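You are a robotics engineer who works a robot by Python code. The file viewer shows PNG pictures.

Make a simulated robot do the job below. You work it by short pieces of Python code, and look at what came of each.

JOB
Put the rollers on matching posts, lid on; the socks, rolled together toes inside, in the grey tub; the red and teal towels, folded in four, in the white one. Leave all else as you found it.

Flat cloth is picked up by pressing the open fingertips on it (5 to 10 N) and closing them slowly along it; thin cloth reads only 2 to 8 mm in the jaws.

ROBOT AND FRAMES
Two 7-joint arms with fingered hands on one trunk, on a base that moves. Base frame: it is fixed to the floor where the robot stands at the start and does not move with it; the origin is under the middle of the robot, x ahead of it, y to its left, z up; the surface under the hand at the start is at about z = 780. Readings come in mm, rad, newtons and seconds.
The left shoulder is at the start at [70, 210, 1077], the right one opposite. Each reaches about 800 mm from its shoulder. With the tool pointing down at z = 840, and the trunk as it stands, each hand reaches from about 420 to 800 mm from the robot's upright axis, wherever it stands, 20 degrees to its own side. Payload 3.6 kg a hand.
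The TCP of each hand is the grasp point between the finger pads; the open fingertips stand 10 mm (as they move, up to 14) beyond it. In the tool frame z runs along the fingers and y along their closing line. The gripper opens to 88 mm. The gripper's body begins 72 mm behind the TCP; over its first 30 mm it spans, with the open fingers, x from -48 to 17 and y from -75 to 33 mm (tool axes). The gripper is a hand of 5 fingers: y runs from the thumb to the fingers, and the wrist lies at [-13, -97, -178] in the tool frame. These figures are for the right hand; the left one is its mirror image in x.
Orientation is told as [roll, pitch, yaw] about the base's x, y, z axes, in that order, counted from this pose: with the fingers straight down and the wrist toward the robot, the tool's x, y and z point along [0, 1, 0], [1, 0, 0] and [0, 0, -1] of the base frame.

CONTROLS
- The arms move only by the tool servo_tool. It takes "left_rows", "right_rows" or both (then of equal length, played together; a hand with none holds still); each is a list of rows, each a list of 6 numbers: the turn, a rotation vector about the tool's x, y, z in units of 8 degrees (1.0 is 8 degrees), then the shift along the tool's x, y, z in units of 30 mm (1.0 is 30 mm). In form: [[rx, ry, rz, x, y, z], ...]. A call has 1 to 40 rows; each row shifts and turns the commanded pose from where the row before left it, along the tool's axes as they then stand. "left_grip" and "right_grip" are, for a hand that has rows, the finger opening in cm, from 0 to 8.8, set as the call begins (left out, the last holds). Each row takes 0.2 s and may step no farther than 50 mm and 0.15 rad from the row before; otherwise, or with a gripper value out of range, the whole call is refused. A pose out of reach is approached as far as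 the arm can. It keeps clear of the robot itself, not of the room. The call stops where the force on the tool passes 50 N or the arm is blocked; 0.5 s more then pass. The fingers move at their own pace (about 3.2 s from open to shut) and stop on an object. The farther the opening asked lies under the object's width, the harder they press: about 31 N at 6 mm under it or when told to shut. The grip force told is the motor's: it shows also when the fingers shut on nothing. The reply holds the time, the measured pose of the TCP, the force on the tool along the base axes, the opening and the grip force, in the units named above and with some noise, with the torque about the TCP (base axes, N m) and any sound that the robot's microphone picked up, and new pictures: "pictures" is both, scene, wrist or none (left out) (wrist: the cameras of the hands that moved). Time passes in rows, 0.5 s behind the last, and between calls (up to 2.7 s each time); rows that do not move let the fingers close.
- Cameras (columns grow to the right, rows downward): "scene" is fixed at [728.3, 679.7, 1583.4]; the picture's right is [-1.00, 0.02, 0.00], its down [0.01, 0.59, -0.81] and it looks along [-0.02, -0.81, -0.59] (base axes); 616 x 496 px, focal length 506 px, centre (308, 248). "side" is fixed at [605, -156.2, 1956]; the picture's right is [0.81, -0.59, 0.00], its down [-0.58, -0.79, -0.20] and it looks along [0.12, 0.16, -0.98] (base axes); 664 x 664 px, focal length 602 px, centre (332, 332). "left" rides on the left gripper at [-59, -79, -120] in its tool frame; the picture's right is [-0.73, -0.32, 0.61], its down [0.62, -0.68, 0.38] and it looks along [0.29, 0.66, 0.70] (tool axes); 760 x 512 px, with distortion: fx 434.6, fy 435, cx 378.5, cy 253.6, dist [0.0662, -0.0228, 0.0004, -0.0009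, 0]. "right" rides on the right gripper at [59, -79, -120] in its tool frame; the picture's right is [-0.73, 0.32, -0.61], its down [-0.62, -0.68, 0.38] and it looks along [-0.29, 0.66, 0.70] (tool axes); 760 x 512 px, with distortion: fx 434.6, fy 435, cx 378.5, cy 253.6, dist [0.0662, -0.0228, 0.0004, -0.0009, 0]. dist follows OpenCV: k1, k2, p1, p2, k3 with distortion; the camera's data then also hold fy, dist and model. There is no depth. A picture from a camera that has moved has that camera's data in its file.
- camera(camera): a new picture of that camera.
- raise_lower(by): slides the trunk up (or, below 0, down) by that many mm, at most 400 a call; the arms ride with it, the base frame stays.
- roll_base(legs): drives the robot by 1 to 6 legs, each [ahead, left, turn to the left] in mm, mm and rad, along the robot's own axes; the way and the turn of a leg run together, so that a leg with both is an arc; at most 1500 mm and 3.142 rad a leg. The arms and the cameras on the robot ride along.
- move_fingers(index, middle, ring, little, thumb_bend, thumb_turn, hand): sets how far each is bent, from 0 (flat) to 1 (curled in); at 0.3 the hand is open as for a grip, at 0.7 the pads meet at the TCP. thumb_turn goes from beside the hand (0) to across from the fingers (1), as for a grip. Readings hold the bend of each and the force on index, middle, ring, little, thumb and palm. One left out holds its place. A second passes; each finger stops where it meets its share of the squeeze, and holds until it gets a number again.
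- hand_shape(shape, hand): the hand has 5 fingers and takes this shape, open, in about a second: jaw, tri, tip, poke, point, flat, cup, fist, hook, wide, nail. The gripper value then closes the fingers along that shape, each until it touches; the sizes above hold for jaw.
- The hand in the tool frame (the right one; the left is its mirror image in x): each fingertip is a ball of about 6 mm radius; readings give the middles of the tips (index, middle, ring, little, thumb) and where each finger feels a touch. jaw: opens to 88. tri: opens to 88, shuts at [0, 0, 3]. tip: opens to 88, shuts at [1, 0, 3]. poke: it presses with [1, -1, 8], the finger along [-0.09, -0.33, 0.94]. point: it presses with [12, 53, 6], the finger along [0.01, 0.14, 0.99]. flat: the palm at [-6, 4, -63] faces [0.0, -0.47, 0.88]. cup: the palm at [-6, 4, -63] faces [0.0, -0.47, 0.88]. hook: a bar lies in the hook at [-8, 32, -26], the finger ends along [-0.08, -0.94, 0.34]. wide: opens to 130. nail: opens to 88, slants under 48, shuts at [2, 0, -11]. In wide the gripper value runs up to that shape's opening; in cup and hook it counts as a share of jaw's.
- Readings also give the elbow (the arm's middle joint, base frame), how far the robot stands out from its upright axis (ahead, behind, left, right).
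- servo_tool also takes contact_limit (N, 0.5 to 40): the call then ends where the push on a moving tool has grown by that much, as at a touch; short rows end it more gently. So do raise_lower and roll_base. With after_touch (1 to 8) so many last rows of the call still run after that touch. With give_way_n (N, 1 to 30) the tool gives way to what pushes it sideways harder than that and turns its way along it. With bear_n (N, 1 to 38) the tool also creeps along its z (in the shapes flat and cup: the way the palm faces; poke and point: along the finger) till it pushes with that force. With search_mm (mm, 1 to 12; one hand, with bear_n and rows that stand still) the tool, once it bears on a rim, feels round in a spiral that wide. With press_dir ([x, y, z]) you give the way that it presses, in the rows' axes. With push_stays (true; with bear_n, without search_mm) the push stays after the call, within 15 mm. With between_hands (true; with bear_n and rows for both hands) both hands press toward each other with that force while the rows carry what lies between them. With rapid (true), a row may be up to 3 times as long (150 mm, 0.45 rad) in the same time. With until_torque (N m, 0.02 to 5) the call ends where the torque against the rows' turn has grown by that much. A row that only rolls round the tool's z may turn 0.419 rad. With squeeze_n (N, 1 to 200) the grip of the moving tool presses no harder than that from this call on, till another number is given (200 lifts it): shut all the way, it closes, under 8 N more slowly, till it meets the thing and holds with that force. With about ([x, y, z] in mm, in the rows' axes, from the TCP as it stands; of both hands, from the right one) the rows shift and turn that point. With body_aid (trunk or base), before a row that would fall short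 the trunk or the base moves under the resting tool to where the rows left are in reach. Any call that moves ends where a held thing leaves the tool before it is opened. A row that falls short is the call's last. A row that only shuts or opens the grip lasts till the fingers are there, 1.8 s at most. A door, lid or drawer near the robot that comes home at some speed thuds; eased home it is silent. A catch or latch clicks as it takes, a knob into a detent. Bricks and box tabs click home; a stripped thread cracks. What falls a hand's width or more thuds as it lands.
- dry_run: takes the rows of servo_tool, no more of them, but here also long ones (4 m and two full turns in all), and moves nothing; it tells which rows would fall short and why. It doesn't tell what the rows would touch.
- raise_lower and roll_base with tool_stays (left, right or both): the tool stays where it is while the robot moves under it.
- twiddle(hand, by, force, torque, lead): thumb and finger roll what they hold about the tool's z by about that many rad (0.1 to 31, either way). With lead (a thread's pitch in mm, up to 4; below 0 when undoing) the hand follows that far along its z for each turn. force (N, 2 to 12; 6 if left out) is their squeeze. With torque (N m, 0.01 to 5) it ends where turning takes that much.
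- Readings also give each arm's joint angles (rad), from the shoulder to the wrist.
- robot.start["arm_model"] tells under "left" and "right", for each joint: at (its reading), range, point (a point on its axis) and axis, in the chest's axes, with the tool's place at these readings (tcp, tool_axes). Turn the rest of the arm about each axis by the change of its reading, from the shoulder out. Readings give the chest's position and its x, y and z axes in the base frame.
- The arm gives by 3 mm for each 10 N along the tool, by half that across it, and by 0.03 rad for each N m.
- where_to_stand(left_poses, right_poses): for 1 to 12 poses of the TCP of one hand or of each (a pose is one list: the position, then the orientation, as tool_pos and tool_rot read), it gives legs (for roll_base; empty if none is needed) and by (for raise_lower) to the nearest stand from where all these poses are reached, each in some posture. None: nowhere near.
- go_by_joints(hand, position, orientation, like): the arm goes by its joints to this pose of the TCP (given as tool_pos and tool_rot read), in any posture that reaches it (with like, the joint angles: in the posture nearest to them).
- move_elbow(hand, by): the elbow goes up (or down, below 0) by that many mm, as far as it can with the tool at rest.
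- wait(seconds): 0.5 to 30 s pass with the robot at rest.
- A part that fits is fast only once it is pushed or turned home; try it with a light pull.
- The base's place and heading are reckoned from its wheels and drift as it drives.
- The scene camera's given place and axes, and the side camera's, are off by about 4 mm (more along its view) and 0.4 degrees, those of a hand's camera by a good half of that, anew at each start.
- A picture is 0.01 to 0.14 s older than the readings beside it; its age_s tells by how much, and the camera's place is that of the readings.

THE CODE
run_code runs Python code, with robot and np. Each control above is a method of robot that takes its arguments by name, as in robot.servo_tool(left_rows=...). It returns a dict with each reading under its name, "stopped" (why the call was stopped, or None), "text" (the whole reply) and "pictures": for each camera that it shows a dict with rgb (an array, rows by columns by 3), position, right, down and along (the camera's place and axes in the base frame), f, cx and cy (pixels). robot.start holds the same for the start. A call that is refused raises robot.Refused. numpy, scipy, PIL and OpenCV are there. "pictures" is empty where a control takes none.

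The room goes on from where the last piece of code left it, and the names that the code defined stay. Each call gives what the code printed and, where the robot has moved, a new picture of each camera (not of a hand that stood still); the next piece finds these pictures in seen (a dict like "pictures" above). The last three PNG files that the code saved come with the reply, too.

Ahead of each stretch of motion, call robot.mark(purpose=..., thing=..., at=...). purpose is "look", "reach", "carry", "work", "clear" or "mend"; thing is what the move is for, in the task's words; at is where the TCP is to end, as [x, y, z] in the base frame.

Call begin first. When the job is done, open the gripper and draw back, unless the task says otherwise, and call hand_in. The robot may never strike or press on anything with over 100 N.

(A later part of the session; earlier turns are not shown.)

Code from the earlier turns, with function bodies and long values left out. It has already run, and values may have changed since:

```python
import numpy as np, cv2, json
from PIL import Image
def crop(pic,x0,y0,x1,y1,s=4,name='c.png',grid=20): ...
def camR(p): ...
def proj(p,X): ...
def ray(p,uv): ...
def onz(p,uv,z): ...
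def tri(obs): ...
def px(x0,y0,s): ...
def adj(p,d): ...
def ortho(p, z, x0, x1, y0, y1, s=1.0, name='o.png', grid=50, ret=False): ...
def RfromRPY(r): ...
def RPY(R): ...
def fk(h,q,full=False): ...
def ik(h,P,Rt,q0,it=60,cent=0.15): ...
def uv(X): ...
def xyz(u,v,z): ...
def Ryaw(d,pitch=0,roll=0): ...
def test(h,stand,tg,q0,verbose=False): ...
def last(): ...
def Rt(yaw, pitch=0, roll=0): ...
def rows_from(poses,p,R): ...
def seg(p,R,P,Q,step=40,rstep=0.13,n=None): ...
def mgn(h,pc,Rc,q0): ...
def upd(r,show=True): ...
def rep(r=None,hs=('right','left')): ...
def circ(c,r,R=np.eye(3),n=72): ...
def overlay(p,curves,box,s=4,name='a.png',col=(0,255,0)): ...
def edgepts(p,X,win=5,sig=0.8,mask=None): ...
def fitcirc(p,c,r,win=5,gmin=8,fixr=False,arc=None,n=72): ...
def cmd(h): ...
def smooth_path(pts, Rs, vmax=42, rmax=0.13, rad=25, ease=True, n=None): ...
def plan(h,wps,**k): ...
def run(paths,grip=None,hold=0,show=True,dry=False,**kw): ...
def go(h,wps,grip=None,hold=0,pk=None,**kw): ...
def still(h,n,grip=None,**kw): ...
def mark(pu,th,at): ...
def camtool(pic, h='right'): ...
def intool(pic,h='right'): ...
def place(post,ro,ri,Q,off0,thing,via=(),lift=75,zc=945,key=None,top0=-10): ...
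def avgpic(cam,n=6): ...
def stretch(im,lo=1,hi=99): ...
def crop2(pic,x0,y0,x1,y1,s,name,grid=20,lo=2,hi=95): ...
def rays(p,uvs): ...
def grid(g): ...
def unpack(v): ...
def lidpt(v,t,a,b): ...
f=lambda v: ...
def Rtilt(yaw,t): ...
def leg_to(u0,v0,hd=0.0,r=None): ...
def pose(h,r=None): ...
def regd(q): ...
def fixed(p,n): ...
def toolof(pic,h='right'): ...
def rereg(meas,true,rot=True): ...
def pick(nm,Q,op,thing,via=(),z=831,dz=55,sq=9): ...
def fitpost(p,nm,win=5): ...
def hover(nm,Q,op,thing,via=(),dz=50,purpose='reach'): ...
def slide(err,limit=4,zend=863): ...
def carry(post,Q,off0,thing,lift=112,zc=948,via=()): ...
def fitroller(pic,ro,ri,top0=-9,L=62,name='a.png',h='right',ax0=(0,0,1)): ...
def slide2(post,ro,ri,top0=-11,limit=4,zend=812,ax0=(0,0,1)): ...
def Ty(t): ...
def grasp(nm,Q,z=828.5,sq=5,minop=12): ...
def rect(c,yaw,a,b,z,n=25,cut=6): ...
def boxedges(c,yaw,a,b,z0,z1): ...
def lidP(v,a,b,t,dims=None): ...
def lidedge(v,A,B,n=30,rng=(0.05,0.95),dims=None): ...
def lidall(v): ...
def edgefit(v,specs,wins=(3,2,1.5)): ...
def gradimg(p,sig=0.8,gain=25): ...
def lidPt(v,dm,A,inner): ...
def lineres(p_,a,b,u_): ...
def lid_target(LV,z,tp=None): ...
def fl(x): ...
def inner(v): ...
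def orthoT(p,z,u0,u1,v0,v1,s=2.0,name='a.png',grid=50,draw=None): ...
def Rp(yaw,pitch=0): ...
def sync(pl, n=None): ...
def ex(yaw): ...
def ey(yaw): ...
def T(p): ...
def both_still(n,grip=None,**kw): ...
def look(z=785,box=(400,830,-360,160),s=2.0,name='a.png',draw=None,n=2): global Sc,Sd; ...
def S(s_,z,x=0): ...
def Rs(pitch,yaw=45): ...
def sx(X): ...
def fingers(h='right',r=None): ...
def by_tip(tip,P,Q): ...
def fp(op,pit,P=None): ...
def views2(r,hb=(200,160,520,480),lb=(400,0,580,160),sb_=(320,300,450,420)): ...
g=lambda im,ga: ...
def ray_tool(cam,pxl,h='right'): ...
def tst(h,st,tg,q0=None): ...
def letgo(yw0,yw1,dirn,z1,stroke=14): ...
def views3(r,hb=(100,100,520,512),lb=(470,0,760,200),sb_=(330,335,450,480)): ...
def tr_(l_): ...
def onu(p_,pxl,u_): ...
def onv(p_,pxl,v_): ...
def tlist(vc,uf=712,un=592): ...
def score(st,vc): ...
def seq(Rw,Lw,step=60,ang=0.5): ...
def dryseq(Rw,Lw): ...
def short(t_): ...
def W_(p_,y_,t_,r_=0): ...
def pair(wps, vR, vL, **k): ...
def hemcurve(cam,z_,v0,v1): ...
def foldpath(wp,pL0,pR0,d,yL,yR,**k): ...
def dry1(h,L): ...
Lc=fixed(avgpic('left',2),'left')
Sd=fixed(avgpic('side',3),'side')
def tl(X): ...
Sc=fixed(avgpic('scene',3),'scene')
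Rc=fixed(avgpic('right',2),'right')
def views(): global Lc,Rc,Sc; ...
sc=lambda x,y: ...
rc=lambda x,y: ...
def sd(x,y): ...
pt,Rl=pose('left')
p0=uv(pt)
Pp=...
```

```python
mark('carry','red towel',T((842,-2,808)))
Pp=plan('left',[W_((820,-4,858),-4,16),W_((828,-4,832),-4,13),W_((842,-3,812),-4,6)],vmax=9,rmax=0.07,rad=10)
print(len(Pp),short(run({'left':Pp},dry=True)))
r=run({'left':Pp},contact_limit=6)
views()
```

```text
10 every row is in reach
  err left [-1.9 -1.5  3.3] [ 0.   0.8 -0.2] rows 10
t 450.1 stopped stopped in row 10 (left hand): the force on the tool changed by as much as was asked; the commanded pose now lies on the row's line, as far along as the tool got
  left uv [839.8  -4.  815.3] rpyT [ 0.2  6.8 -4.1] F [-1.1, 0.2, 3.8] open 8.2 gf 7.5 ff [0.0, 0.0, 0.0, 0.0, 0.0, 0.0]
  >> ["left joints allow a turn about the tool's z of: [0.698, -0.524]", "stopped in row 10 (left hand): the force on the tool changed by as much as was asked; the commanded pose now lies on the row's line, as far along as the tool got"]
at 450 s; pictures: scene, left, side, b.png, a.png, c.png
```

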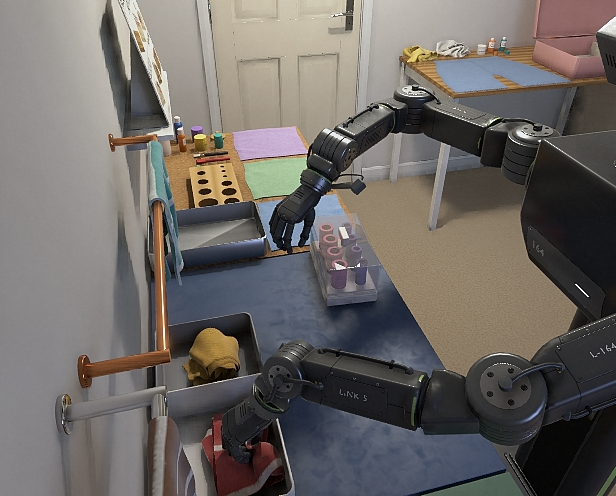

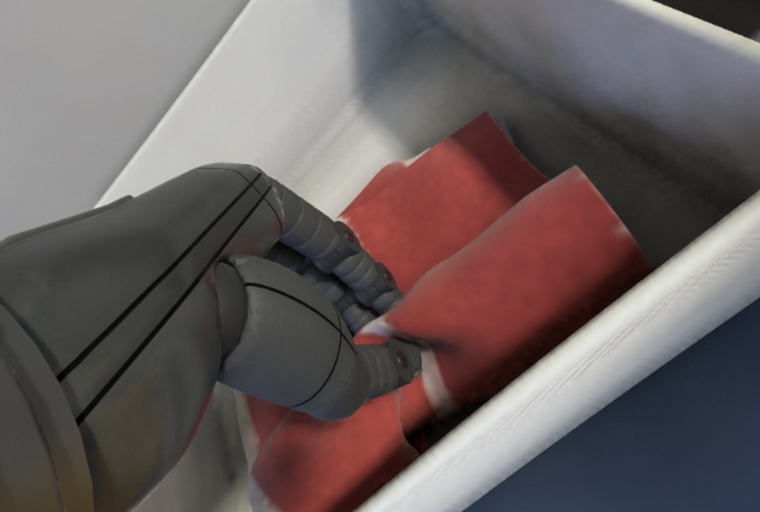

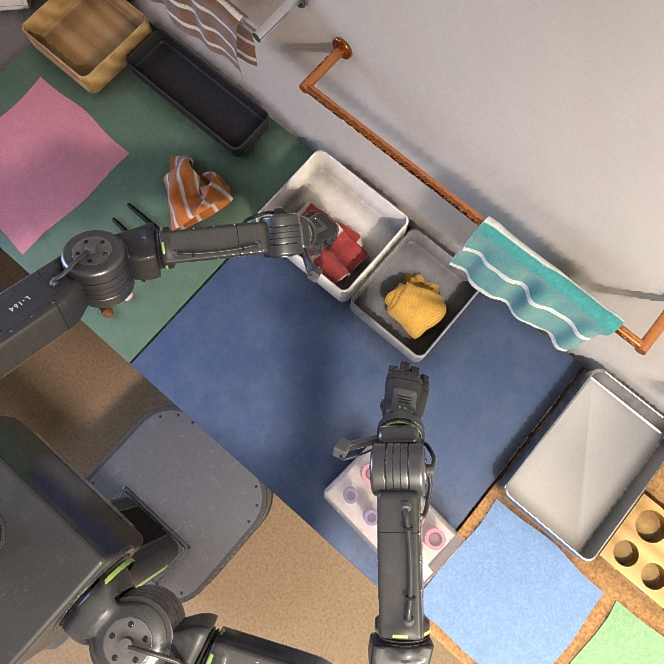

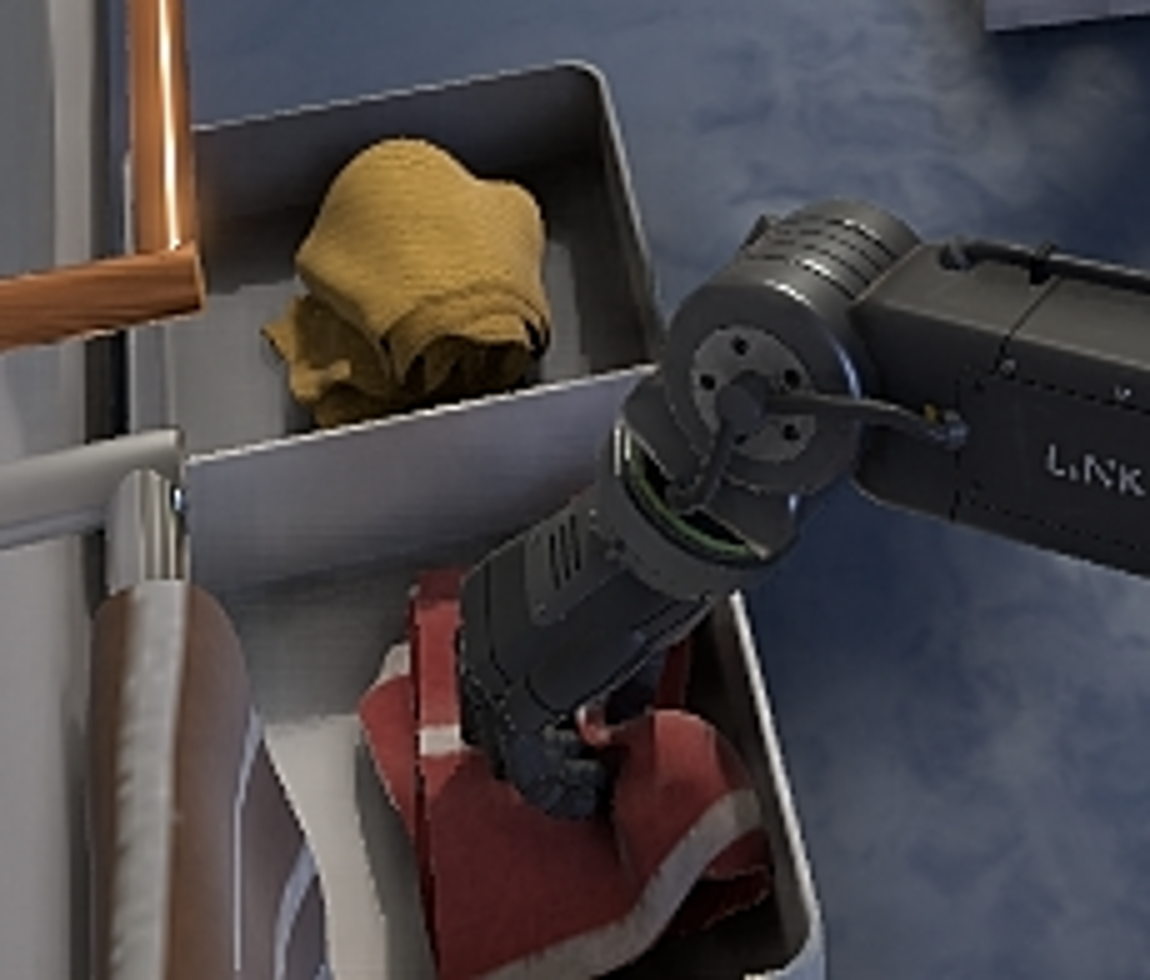

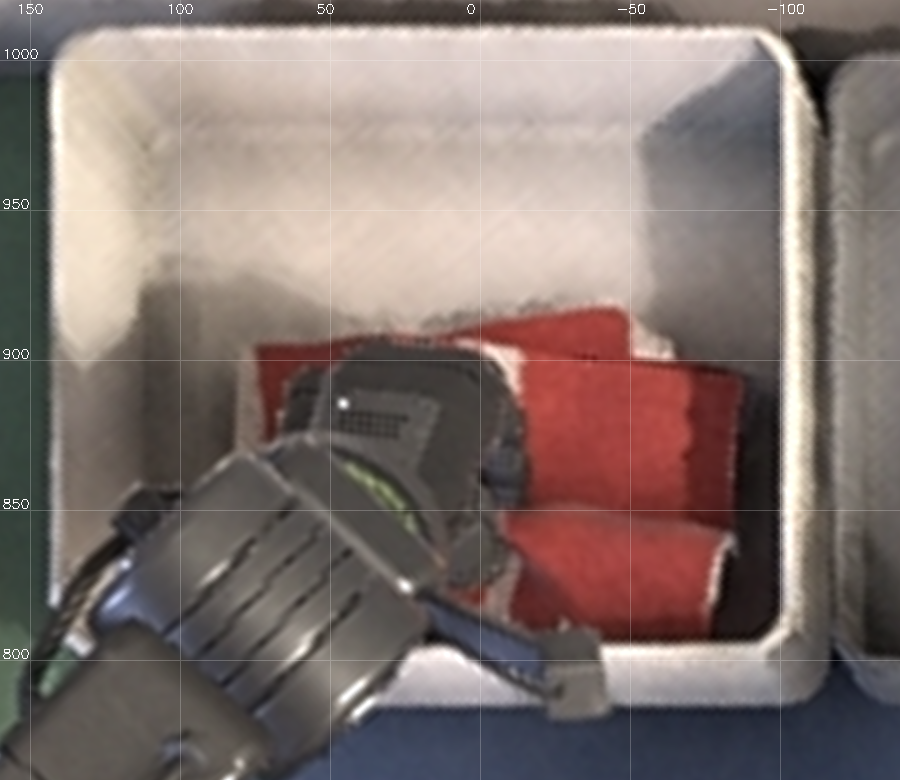

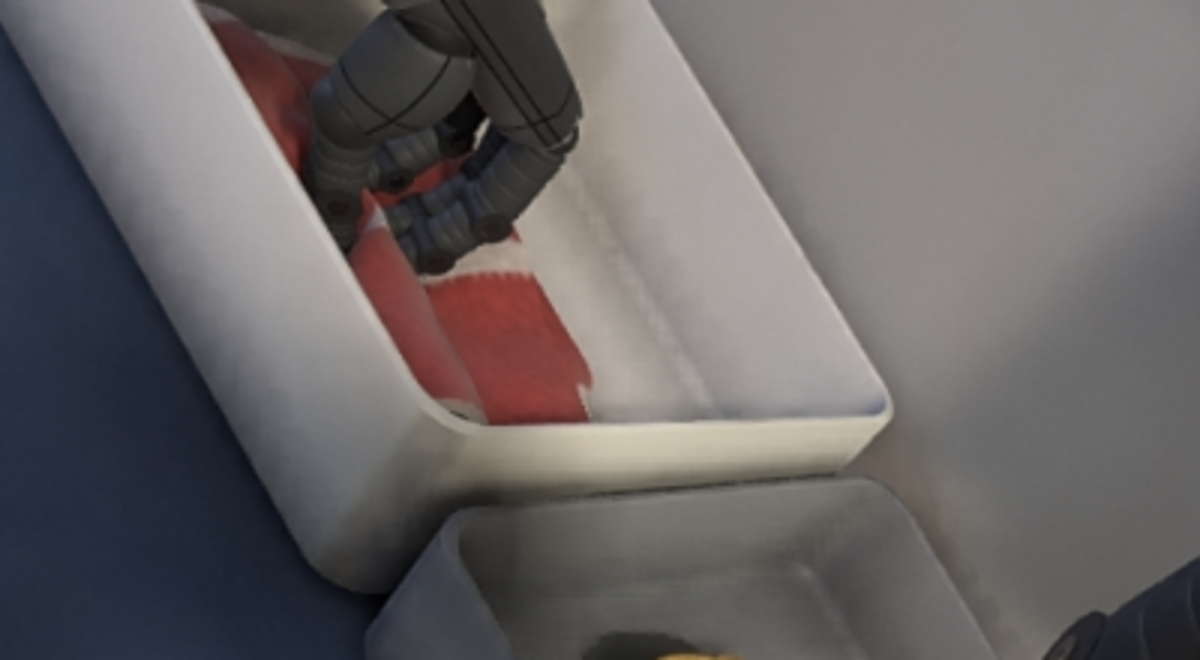

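```python
mark('mend','red towel (pleat underneath)',T((874,0,815)))
r=go('left',[W_((876,0,815),-4,4)],pk=dict(vmax=7),contact_limit=12)
Pc=plan('left',[W_((868,2,850),-4,6),W_((850,40,900),-16,4),W_((850,58,930),-22,0)],vmax=18,rad=12)
r=run({'left':[cmd('left')]*3+Pc},grip=30)
views()
```

```text
err left [ 0.1 -0.  -0.6] [-0.2  0.2 -0. ] rows 7
t 452.9 stopped None
  left uv [876.1  -0.1 814.4] rpyT [-0.2  4.2 -4. ] F [-1.5, -0.7, 4.7] open 8.2 gf 7.6 ff [0.0, 0.0, 0.0, 0.0, 0.1, 0.1]
  >> ["left joints allow a turn about the tool's z of: [0.0, 0.0]"]
  err left [-1.3  0.4 -2.3] [-0.2  0.3  0.1] rows 12
t 456.9 stopped None
  left uv [848.8  58.7 927.7] rpyT [ -0.3   0.3 -21.9] F [-0.4, -0.7, -0.5] open 30.0 gf 0.0 ff [0.1, 0.0, 0.0, 0.0, 0.0, 0.1]
  >> ["left joints allow a turn about the tool's z of: [0.873, -1.396]"]
at 457 s; pictures: scene, left, side, b.png, a.png, c.png
```

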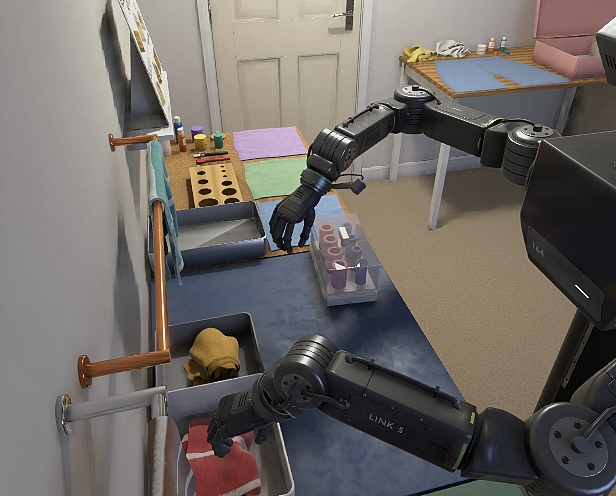

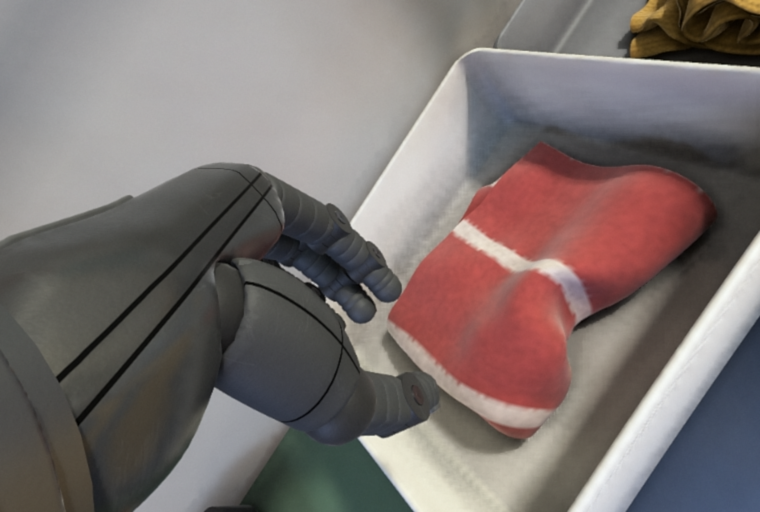

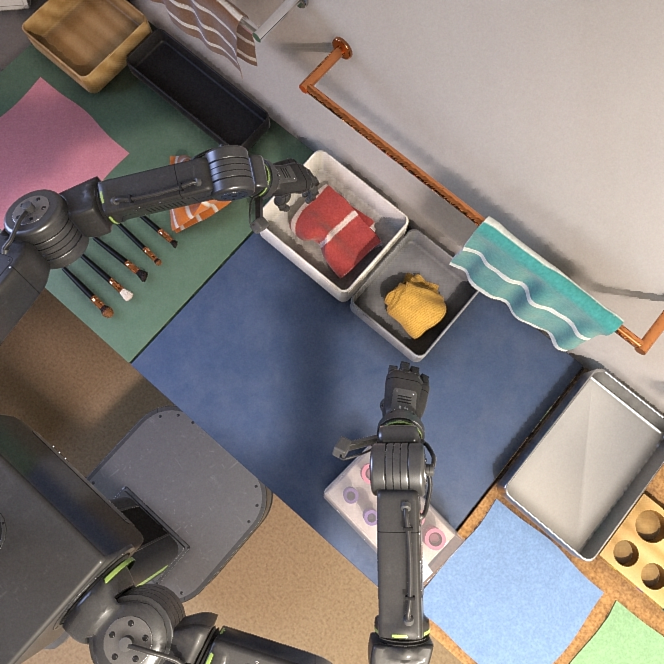

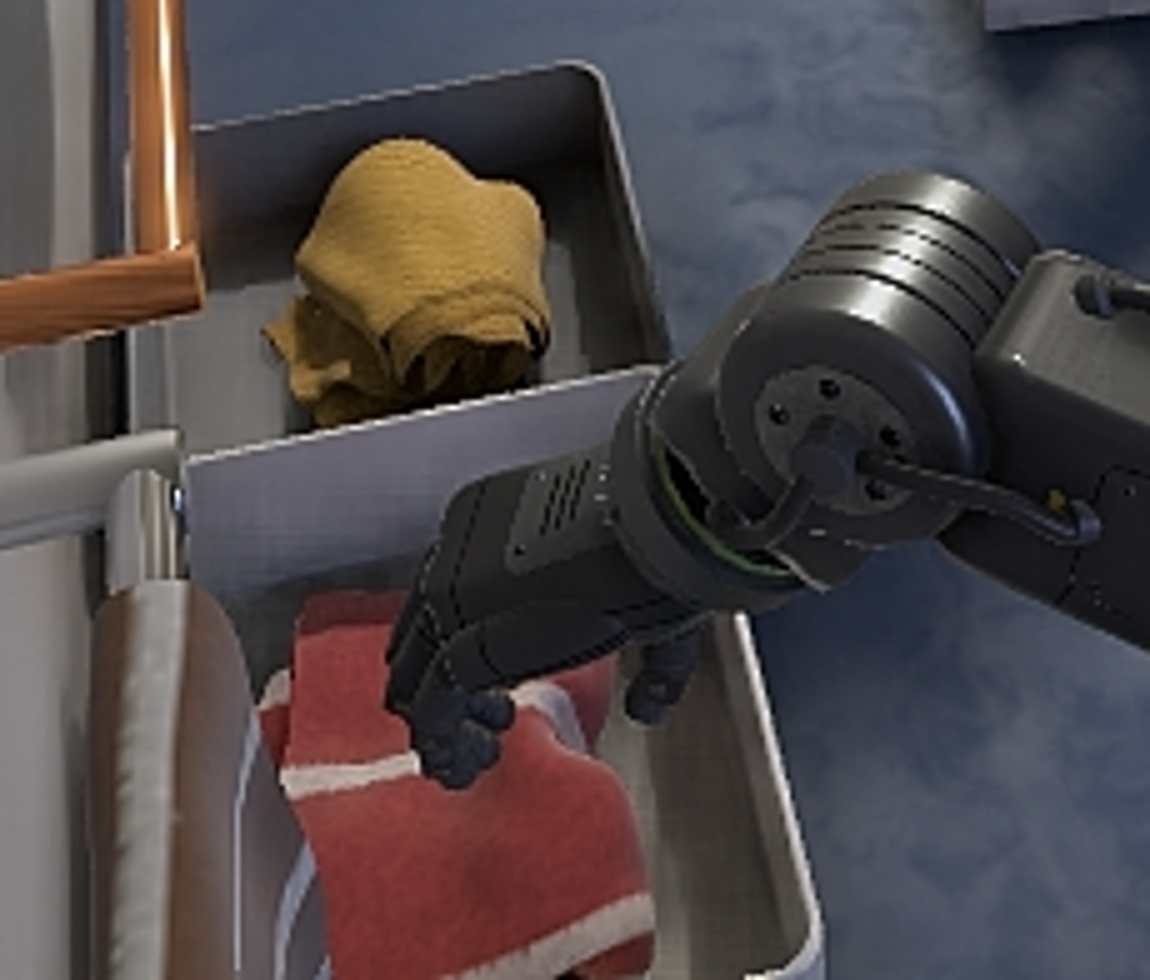

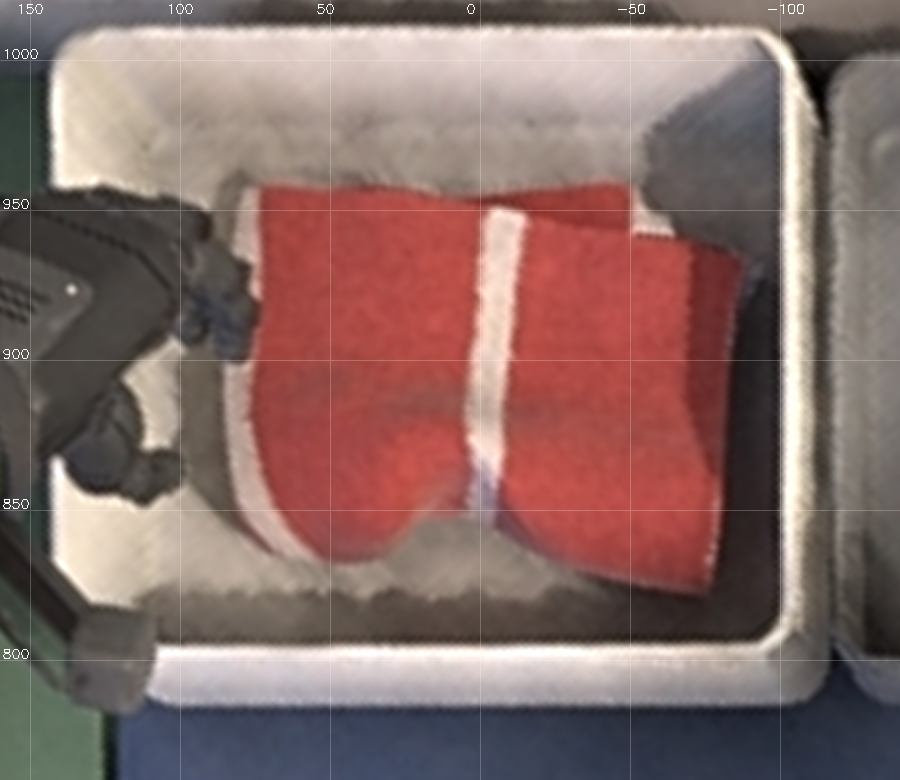

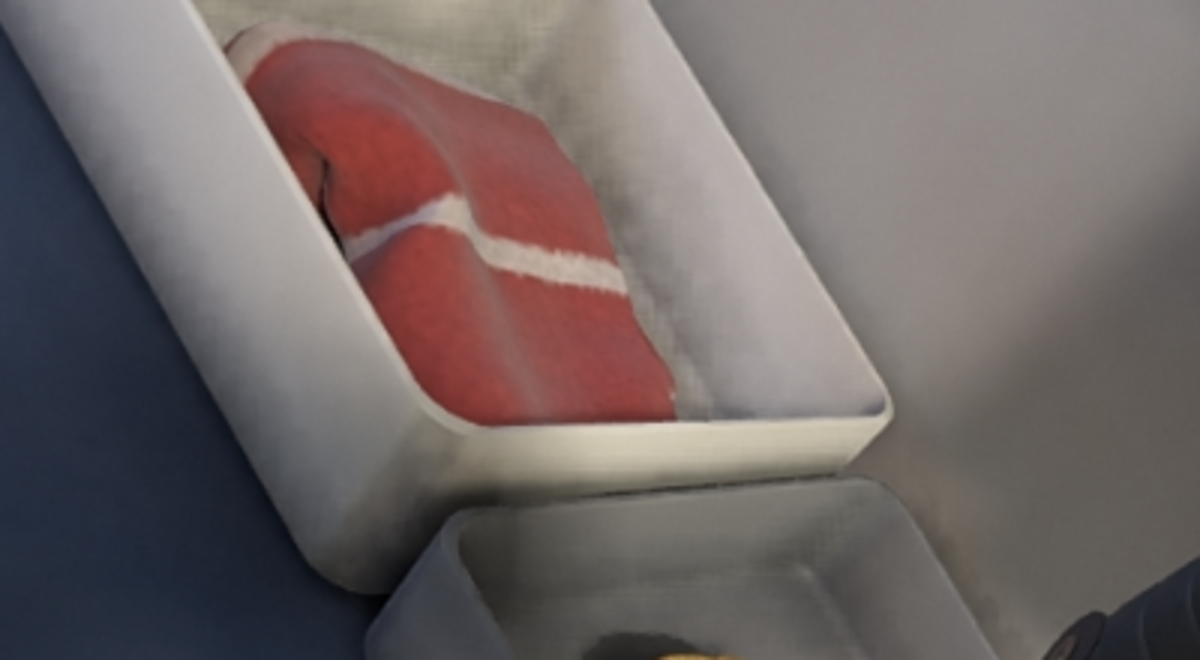

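```python
sc=lambda x,y:(130+(x+.5)/5-.5,300+(y+.5)/5-.5)
for nm,l_ in [('L4 hem corner',[(Lc,(541,143)),(Sd,sd(742,260))]),('L4 stripe end',[(Lc,(459,226)),(Sd,sd(508,210))]),('top far corner',[(Lc,(389,325)),(Sd,sd(248,188))]),('F2 hem end',[(Lc,(716,212)),(Sd,sd(710,592))]),('stripe crest',[(Lc,(540,266)),(Rc,rc(450,205))]),('F2 far stripe',[(Lc,(548,415)),(Sc,sc(650,905))]),('F2 far stripe b',[(Lc,(548,415)),(Sd,sd(310,556))])]:
    X,e=tr_(l_); print(nm,X,e)
def two(L,toe=18,roll=6,vR=-50,vL=52,duL=0):
    return {'right':[W_((u_,vR,z_),toe,p_,roll) for u_,z_,p_ in L],'left':[W_((u_+duL,vL,z_),-toe,p_,-roll) for u_,z_,p_ in L]}
L=[(845,930,0),(845,800,-3),(860,880,-10),(940,930,-28),(946,914,-30),(895,880,-15),(862,848,-5),(845,805,3)]
for toe,roll in ((18,6),(22,6),(25,4),(15,8)):
    print(toe,roll,run(two(L,toe,roll),dry=True)[:500])
```

```text
L4 hem corner [935.3 -86.2 795.2] [[0.7, -0.0], [0.0, -0.2]]
L4 stripe end [951.   -8.4 799. ] [[1.2, -0.2], [-0.0, -0.4]]
top far corner [961.3  81.6 790.1] [[1.3, -0.7], [-0.3, -0.5]]
F2 hem end [824.4 -75.  791. ] [[-0.8, -0.2], [-0.1, 0.1]]
stripe crest [865.7  -2.7 829.5] [[0.9, 1.0], [0.8, 0.0]]
F2 far stripe [831.9  59.3 804.6] [[-2.2, -4.0], [1.2, 0.4]]
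F2 far stripe b [839.8  63.5 776.3] [[-1.3, -0.5], [-0.1, 0.3]]
18 6 every row is in reach
left fingertips at the last pose, as now bent (base frame): [[834.0, 238.0, 799.0], [835.0, 252.0, 798.0], [837.0, 266.0, 799.0], [840.0, 279.0, 808.0], [792.0, 246.0, 801.0]]
right fingertips at the last pose, as now bent (base frame): [[851.0, 156.0, 799.0], [858.0, 144.0, 798.0], [866.0, 132.0, 799.0], [875.0, 122.0, 808.0], [824.0, 134.0, 801.0]]
22 6 every row is in reach
left fingertips at the last pose, as now bent (base frame): [[834.0, 236.0, 799.0], [836.0, 250.0, 798.0], [838.0, 264.0, 799.0], [843.0, 278.0, 807.0], [792.0, 248.0, 801.0]]
right fingertips at the last pose, as now bent (base frame): [[851.0, 157.0, 799.0], [859.0, 146.0, 798.0], [867.0, 134.0, 799.0], [877.0, 124.0, 808.0], [825.0, 133.0, 800.0]]
25 4 every row is in reach
left fingertips at the last pose, as now bent (base frame): [[834.0, 235.0, 799.0], [836.0, 249.0, 798.0], [839.0, 263.0, 800.0], [845.0, 276.0, 809.0], [793.0, 249.0, 801.0]]
right fingertips at the last pose, as now bent (base frame): [[850.0, 158.0, 799.0], [859.0, 147.0, 798.0], [867.0, 136.0, 800.0], [878.0, 126.0, 809.0], [826.0, 132.0, 800.0]]
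15 8 every row is in reach
left fingertips at the last pose, as now bent (base frame): [[835.0, 239.0, 799.0], [835.0, 253.0, 797.0], [836.0, 267.0, 798.0], [839.0, 281.0, 806.0], [792.0, 245.0, 801.0]]
right fingertips at the last pose, as now bent (base frame): [[852.0, 156.0, 799.0], [859.0, 144.0, 798.0], [865.0, 131.0, 799.0], [874.0, 120.0, 807.0], [824.0, 135.0, 801.0]]
at 457 s; pictures: scene, side
```

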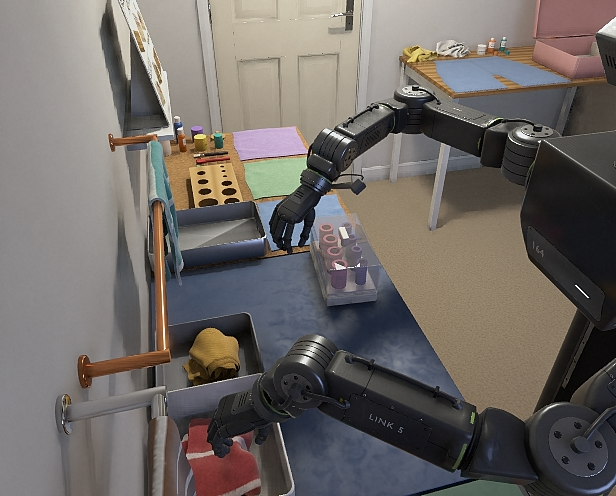

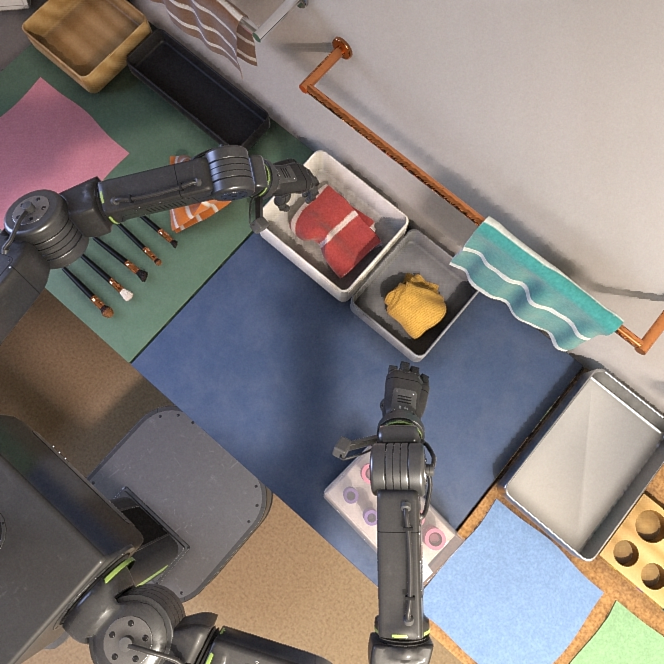

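```python
def hr(u_,v_,z_,p_,toe=15,roll=8): return W_((u_,v_,z_),toe,p_,roll)
def hl(u_,v_,z_,p_,toe=15,roll=8): return W_((u_,v_,z_),-toe,p_,-roll)
mark('mend','red towel (re-hang flat from both ends)',T((840,-48,832)))
k=dict(vmax=32,rad=40)
Pm=sync({'right':([hr(800,-110,975,0,20,4),hr(840,-48,915,6),hr(840,-47,836,6)],k),'left':([hl(848,50,915,4,17,6),hl(847,44,900,6),hl(846,43,850,6)],k)})
print(short(run(dict(Pm),dry=True)))
r=run(Pm,grip=42,contact_limit=None) if False else run(Pm,grip=42)
for h in ('left','right'): print([uv(x).round(0).tolist() for x in fingers(h)])
look(800,(760,1020,-140,160),3,'a.png');
Sc=fixed(avgpic('scene',3),'scene')
Image.fromarray(np.clip(Sc['rgb'][300:496,130:360],0,255).astype(np.uint8)).resize((1150,980),Image.BICUBIC).save('b.png')
```

```text
every row is in reach
  err right [ 1.1 -1.5 -1.8] [-0.4 -0.1  0.2] rows 14
  err left [-1.   0.7 -2.2] [-0.3  0.2  0.1] rows 14
t 461.2 stopped None
  right uv [840.7 -48.7 834.2] rpyT [ 7.6  6.1 15.2] F [0.5, 0.3, -0.2] open 41.9 gf 0.1 ff [0.0, 0.0, 0.0, 0.1, 0.0, 0.0]
  left uv [845.2  43.9 847.8] rpyT [ -8.3   6.2 -14.9] F [-0.4, 0.4, 0.1] open 40.3 gf 0.0 ff [0.0, 0.0, 0.0, 0.0, 0.0, 0.0]
  >> ["left joints allow a turn about the tool's z of: [0.524, -1.047]", "right joints allow a turn about the tool's z of: [0.698, -0.349]"]
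[[869.0, 32.0, 843.0], [872.0, 45.0, 840.0], [876.0, 60.0, 841.0], [883.0, 72.0, 850.0], [819.0, 51.0, 848.0]]
[[865.0, -37.0, 829.0], [869.0, -51.0, 828.0], [872.0, -64.0, 829.0], [879.0, -77.0, 837.0], [814.0, -56.0, 834.0]]
at 461 s; pictures: scene, right, left, side, a.png, b.png
```

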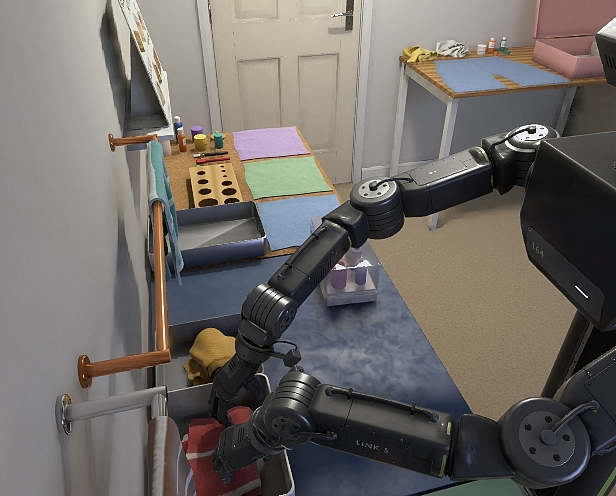

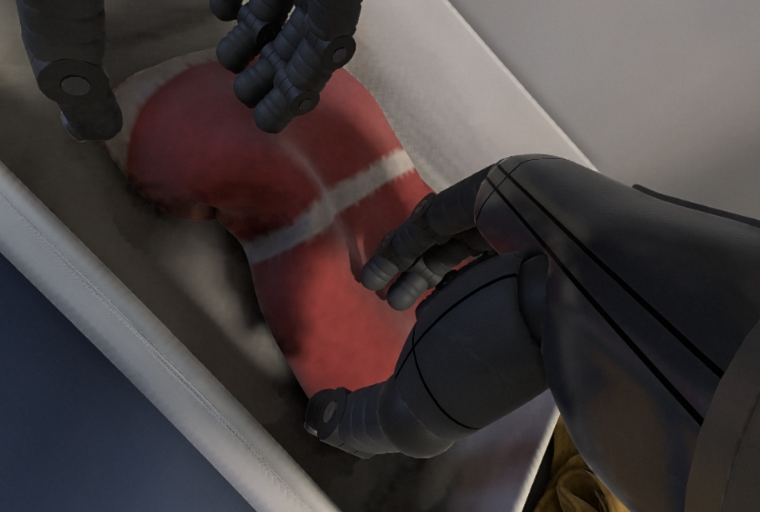

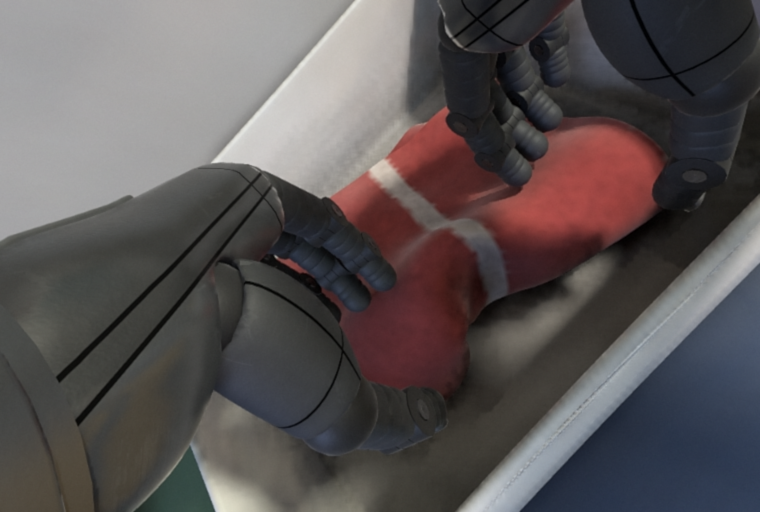

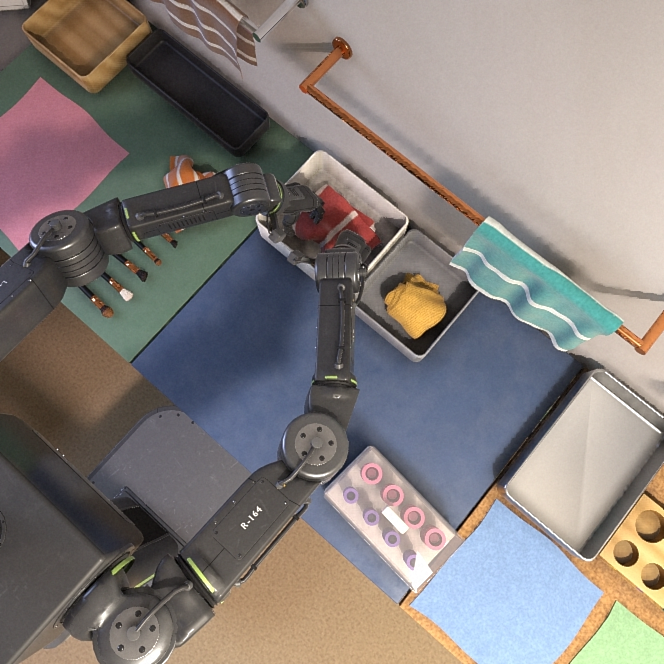

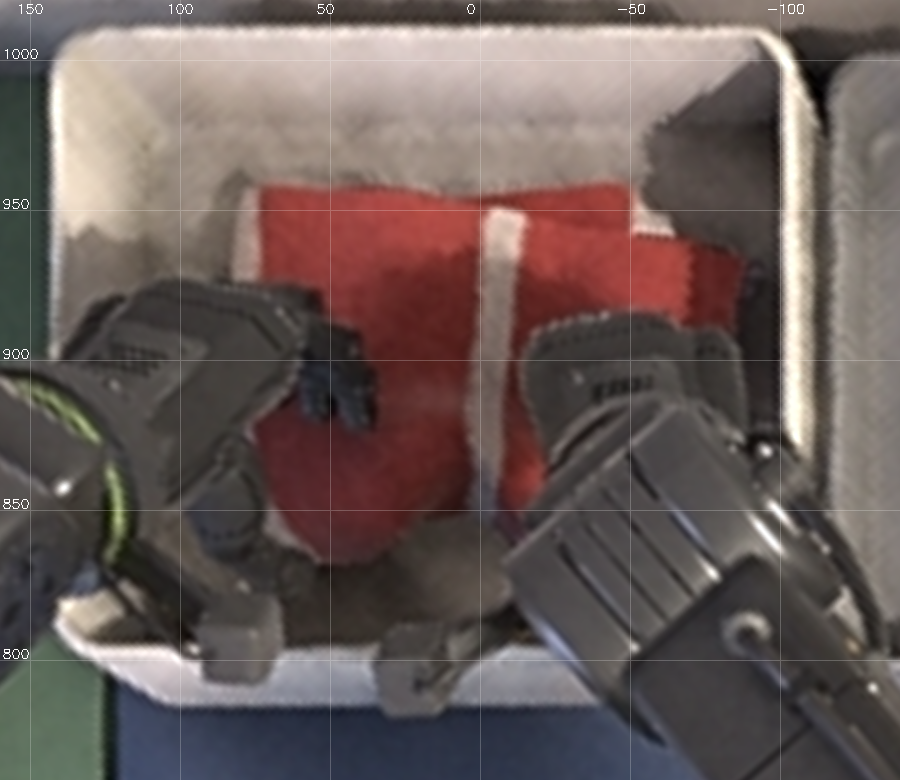

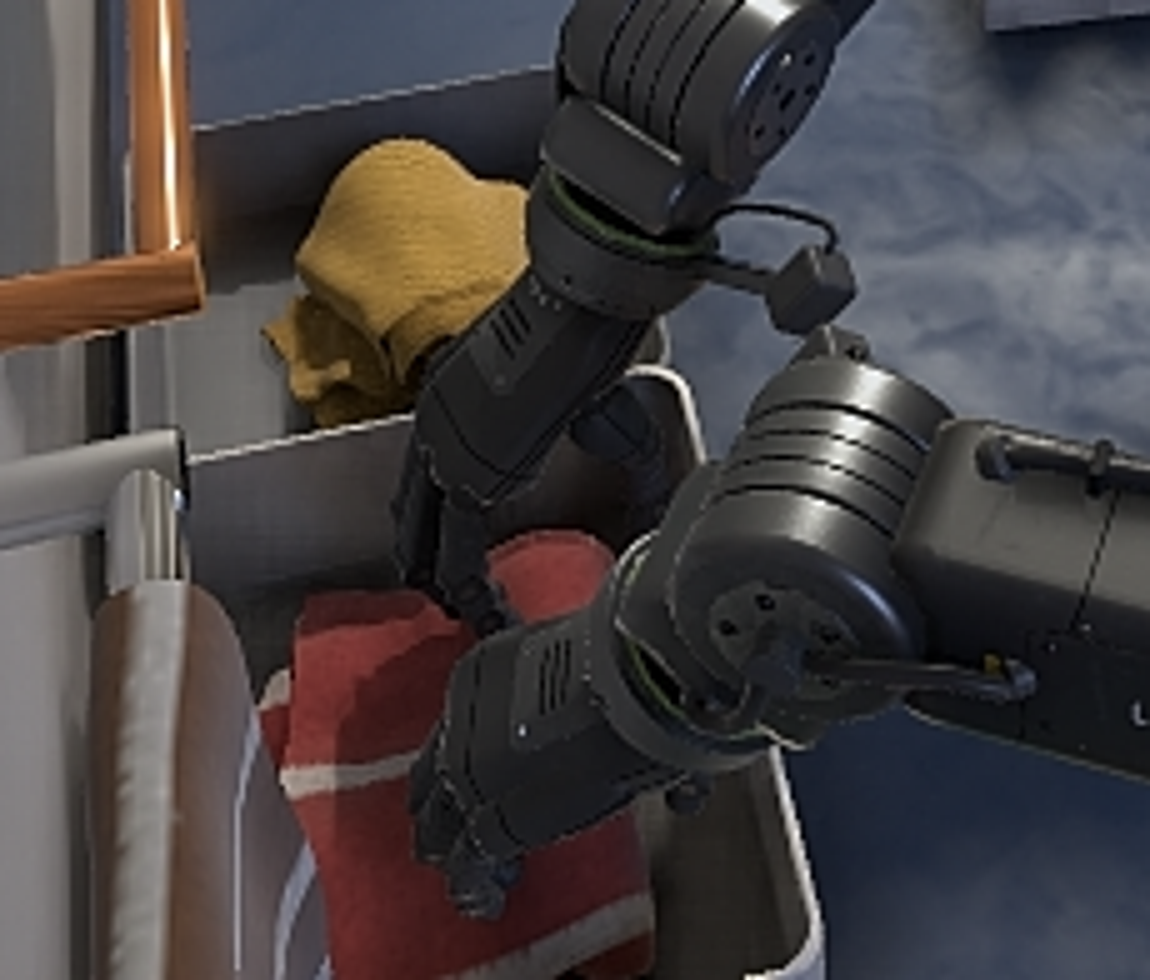

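```python
mark('mend','red towel (pinch both ends of the fold)',T((858,-47,805)))
k=dict(vmax=5,ease=False)
r=run(sync({'right':([hr(840,-47,808,5)],k),'left':([hl(846,43,808,5)],k)}),contact_limit=4)
r=both_still(4,bear_n=4)
for h in ('left','right'): print([uv(x).round(0).tolist() for x in fingers(h)])
```

```text
err right [ 1.5 -1.8 10.5] [-0.3  0.1  0.3] rows 9
  err left [-0.8 -0.1 15.3] [-0.4  0.6  0. ] rows 9
t 463.3 stopped stopped in row 8 (right hand): the force on the tool changed by as much as was asked; the commanded pose now lies on the row's line, as far along as the tool got
  right uv [841.  -49.1 818.5] rpyT [ 7.8  5.2 15.3] F [0.3, 0.4, 2.5] open 41.6 gf 0.1 ff [0.1, 0.0, 0.0, 0.1, 0.0, 0.1]
  left uv [845.2  43.1 823.3] rpyT [ -8.4   5.6 -15. ] F [-1.0, 0.0, 1.8] open 41.2 gf 0.1 ff [0.0, 0.0, 0.0, 0.1, 0.0, 0.1]
  >> ["left joints allow a turn about the tool's z of: [0.524, -1.047]", "right joints allow a turn about the tool's z of: [0.698, -0.349]", "stopped in row 8 (right hand): the force on the tool changed by as much as was asked; the commanded pose now lies on the row's line, as far along as the tool got"]
  err left [-0.7 -0.8 -2.1] [0. 0. 0.] rows 4
  err right [-0.6  0.2 -1.1] [0. 0. 0.] rows 4
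t 464.8 stopped None
  left uv [844.3  42.5 821.2] rpyT [ -8.4   5.6 -15. ] F [-0.9, 0.2, 2.2] open 42.2 gf 0.0 ff [0.1, 0.1, 0.0, 0.0, 0.1, 0.1]
  right uv [840.5 -48.7 817.4] rpyT [ 7.8  5.2 15.3] F [0.5, 0.4, 2.7] open 41.9 gf 0.0 ff [0.1, 0.0, 0.1, 0.0, 0.0, 0.0]
  >> ["left joints allow a turn about the tool's z of: [0.524, -1.047]", "right joints allow a turn about the tool's z of: [0.698, -0.349]"]
[[869.0, 30.0, 816.0], [873.0, 45.0, 814.0], [876.0, 58.0, 815.0], [882.0, 71.0, 823.0], [817.0, 48.0, 821.0]]
[[864.0, -35.0, 811.0], [868.0, -50.0, 811.0], [872.0, -63.0, 812.0], [879.0, -77.0, 820.0], [813.0, -56.0, 817.0]]
at 465 s; pictures: scene, right, left, side
```

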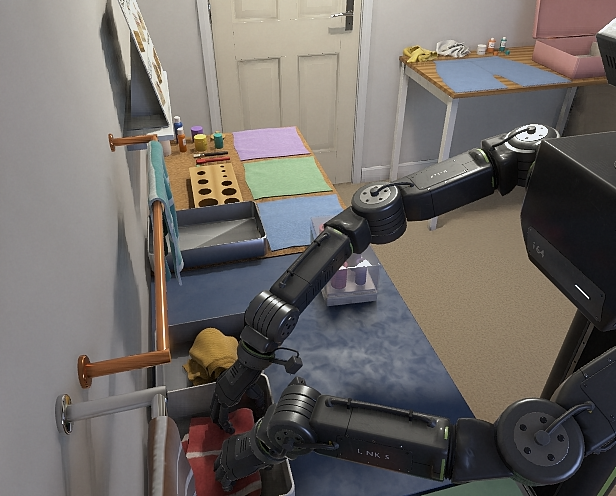

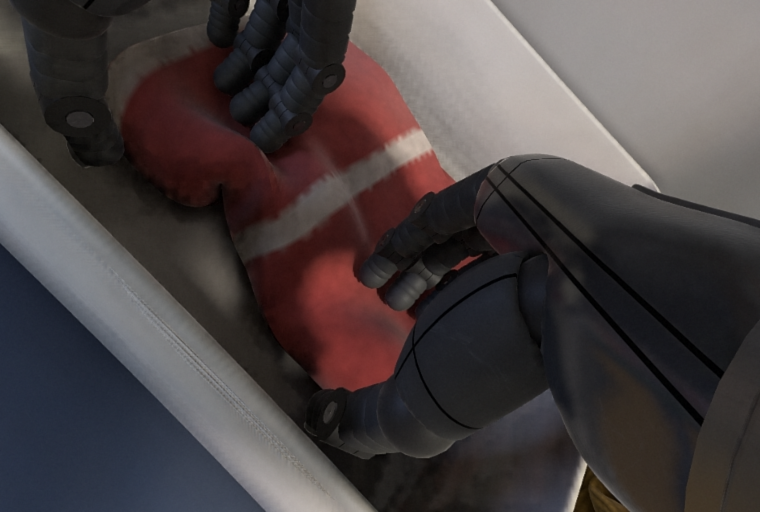

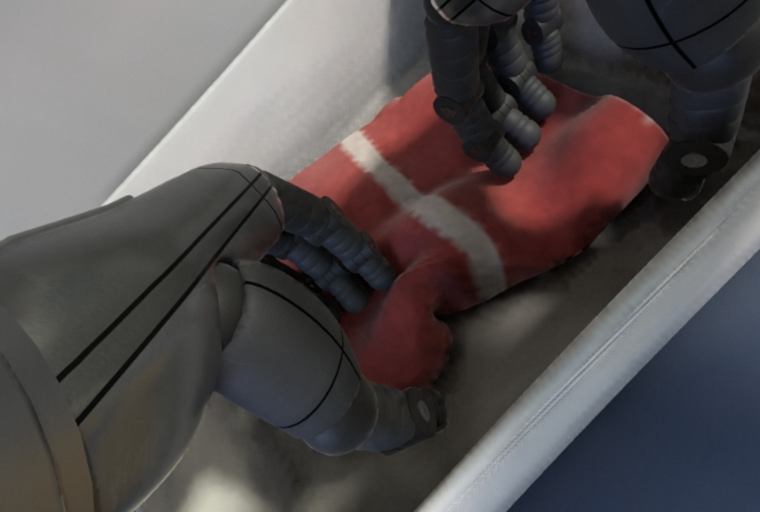

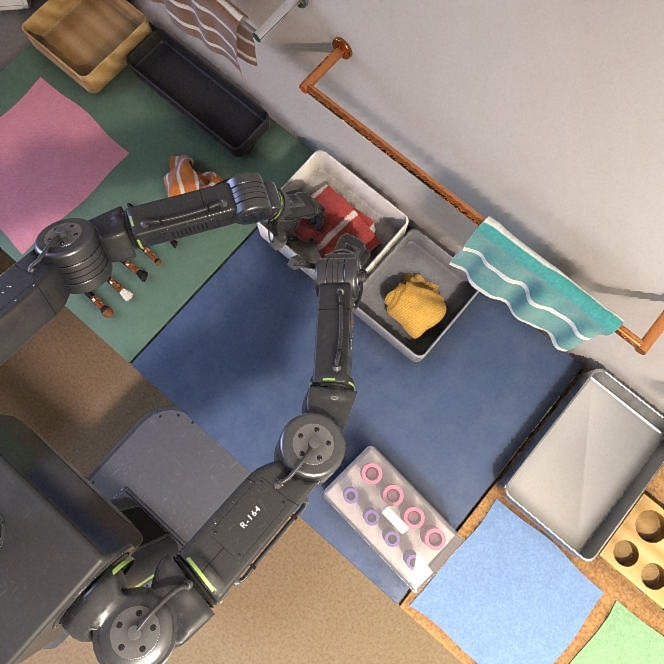

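```python
k=dict(vmax=4,rmax=0.045)
Pm=sync({'right':([hr(861,-48,811.5,-12)],k),'left':([hl(864,42.5,815,-14)],k)})
r=run(Pm,bear_n=4)
for h in ('left','right'): print([uv(x).round(0).tolist() for x in fingers(h)])
```

```text
err right [-0.   0.2 -3.6] [-0.1 -0.  -0.1] rows 9
  err left [ 0.1  0.6 -0.9] [ 0.1 -0.3 -0. ] rows 9
t 467.3 stopped None
  right uv [861.  -47.8 807.9] rpyT [  7.9 -12.   14.9] F [-0.8, -0.8, 0.8] open 42.2 gf 0.0 ff [0.0, 0.1, 0.0, 0.0, 0.0, 0.0]
  left uv [864.3  43.  814.1] rpyT [ -7.9 -14.3 -15. ] F [-1.3, -0.3, 0.4] open 41.9 gf 0.1 ff [0.0, 0.1, 0.1, 0.0, 0.0, 0.0]
  >> ["left joints allow a turn about the tool's z of: [0.175, -1.396]", "right joints allow a turn about the tool's z of: [1.047, -0.175]"]
[[888.0, 31.0, 818.0], [892.0, 44.0, 817.0], [896.0, 59.0, 817.0], [900.0, 72.0, 826.0], [839.0, 49.0, 805.0]]
[[885.0, -36.0, 811.0], [889.0, -49.0, 810.0], [893.0, -63.0, 811.0], [897.0, -77.0, 819.0], [835.0, -55.0, 799.0]]
at 467 s; pictures: scene, right, left, side
```

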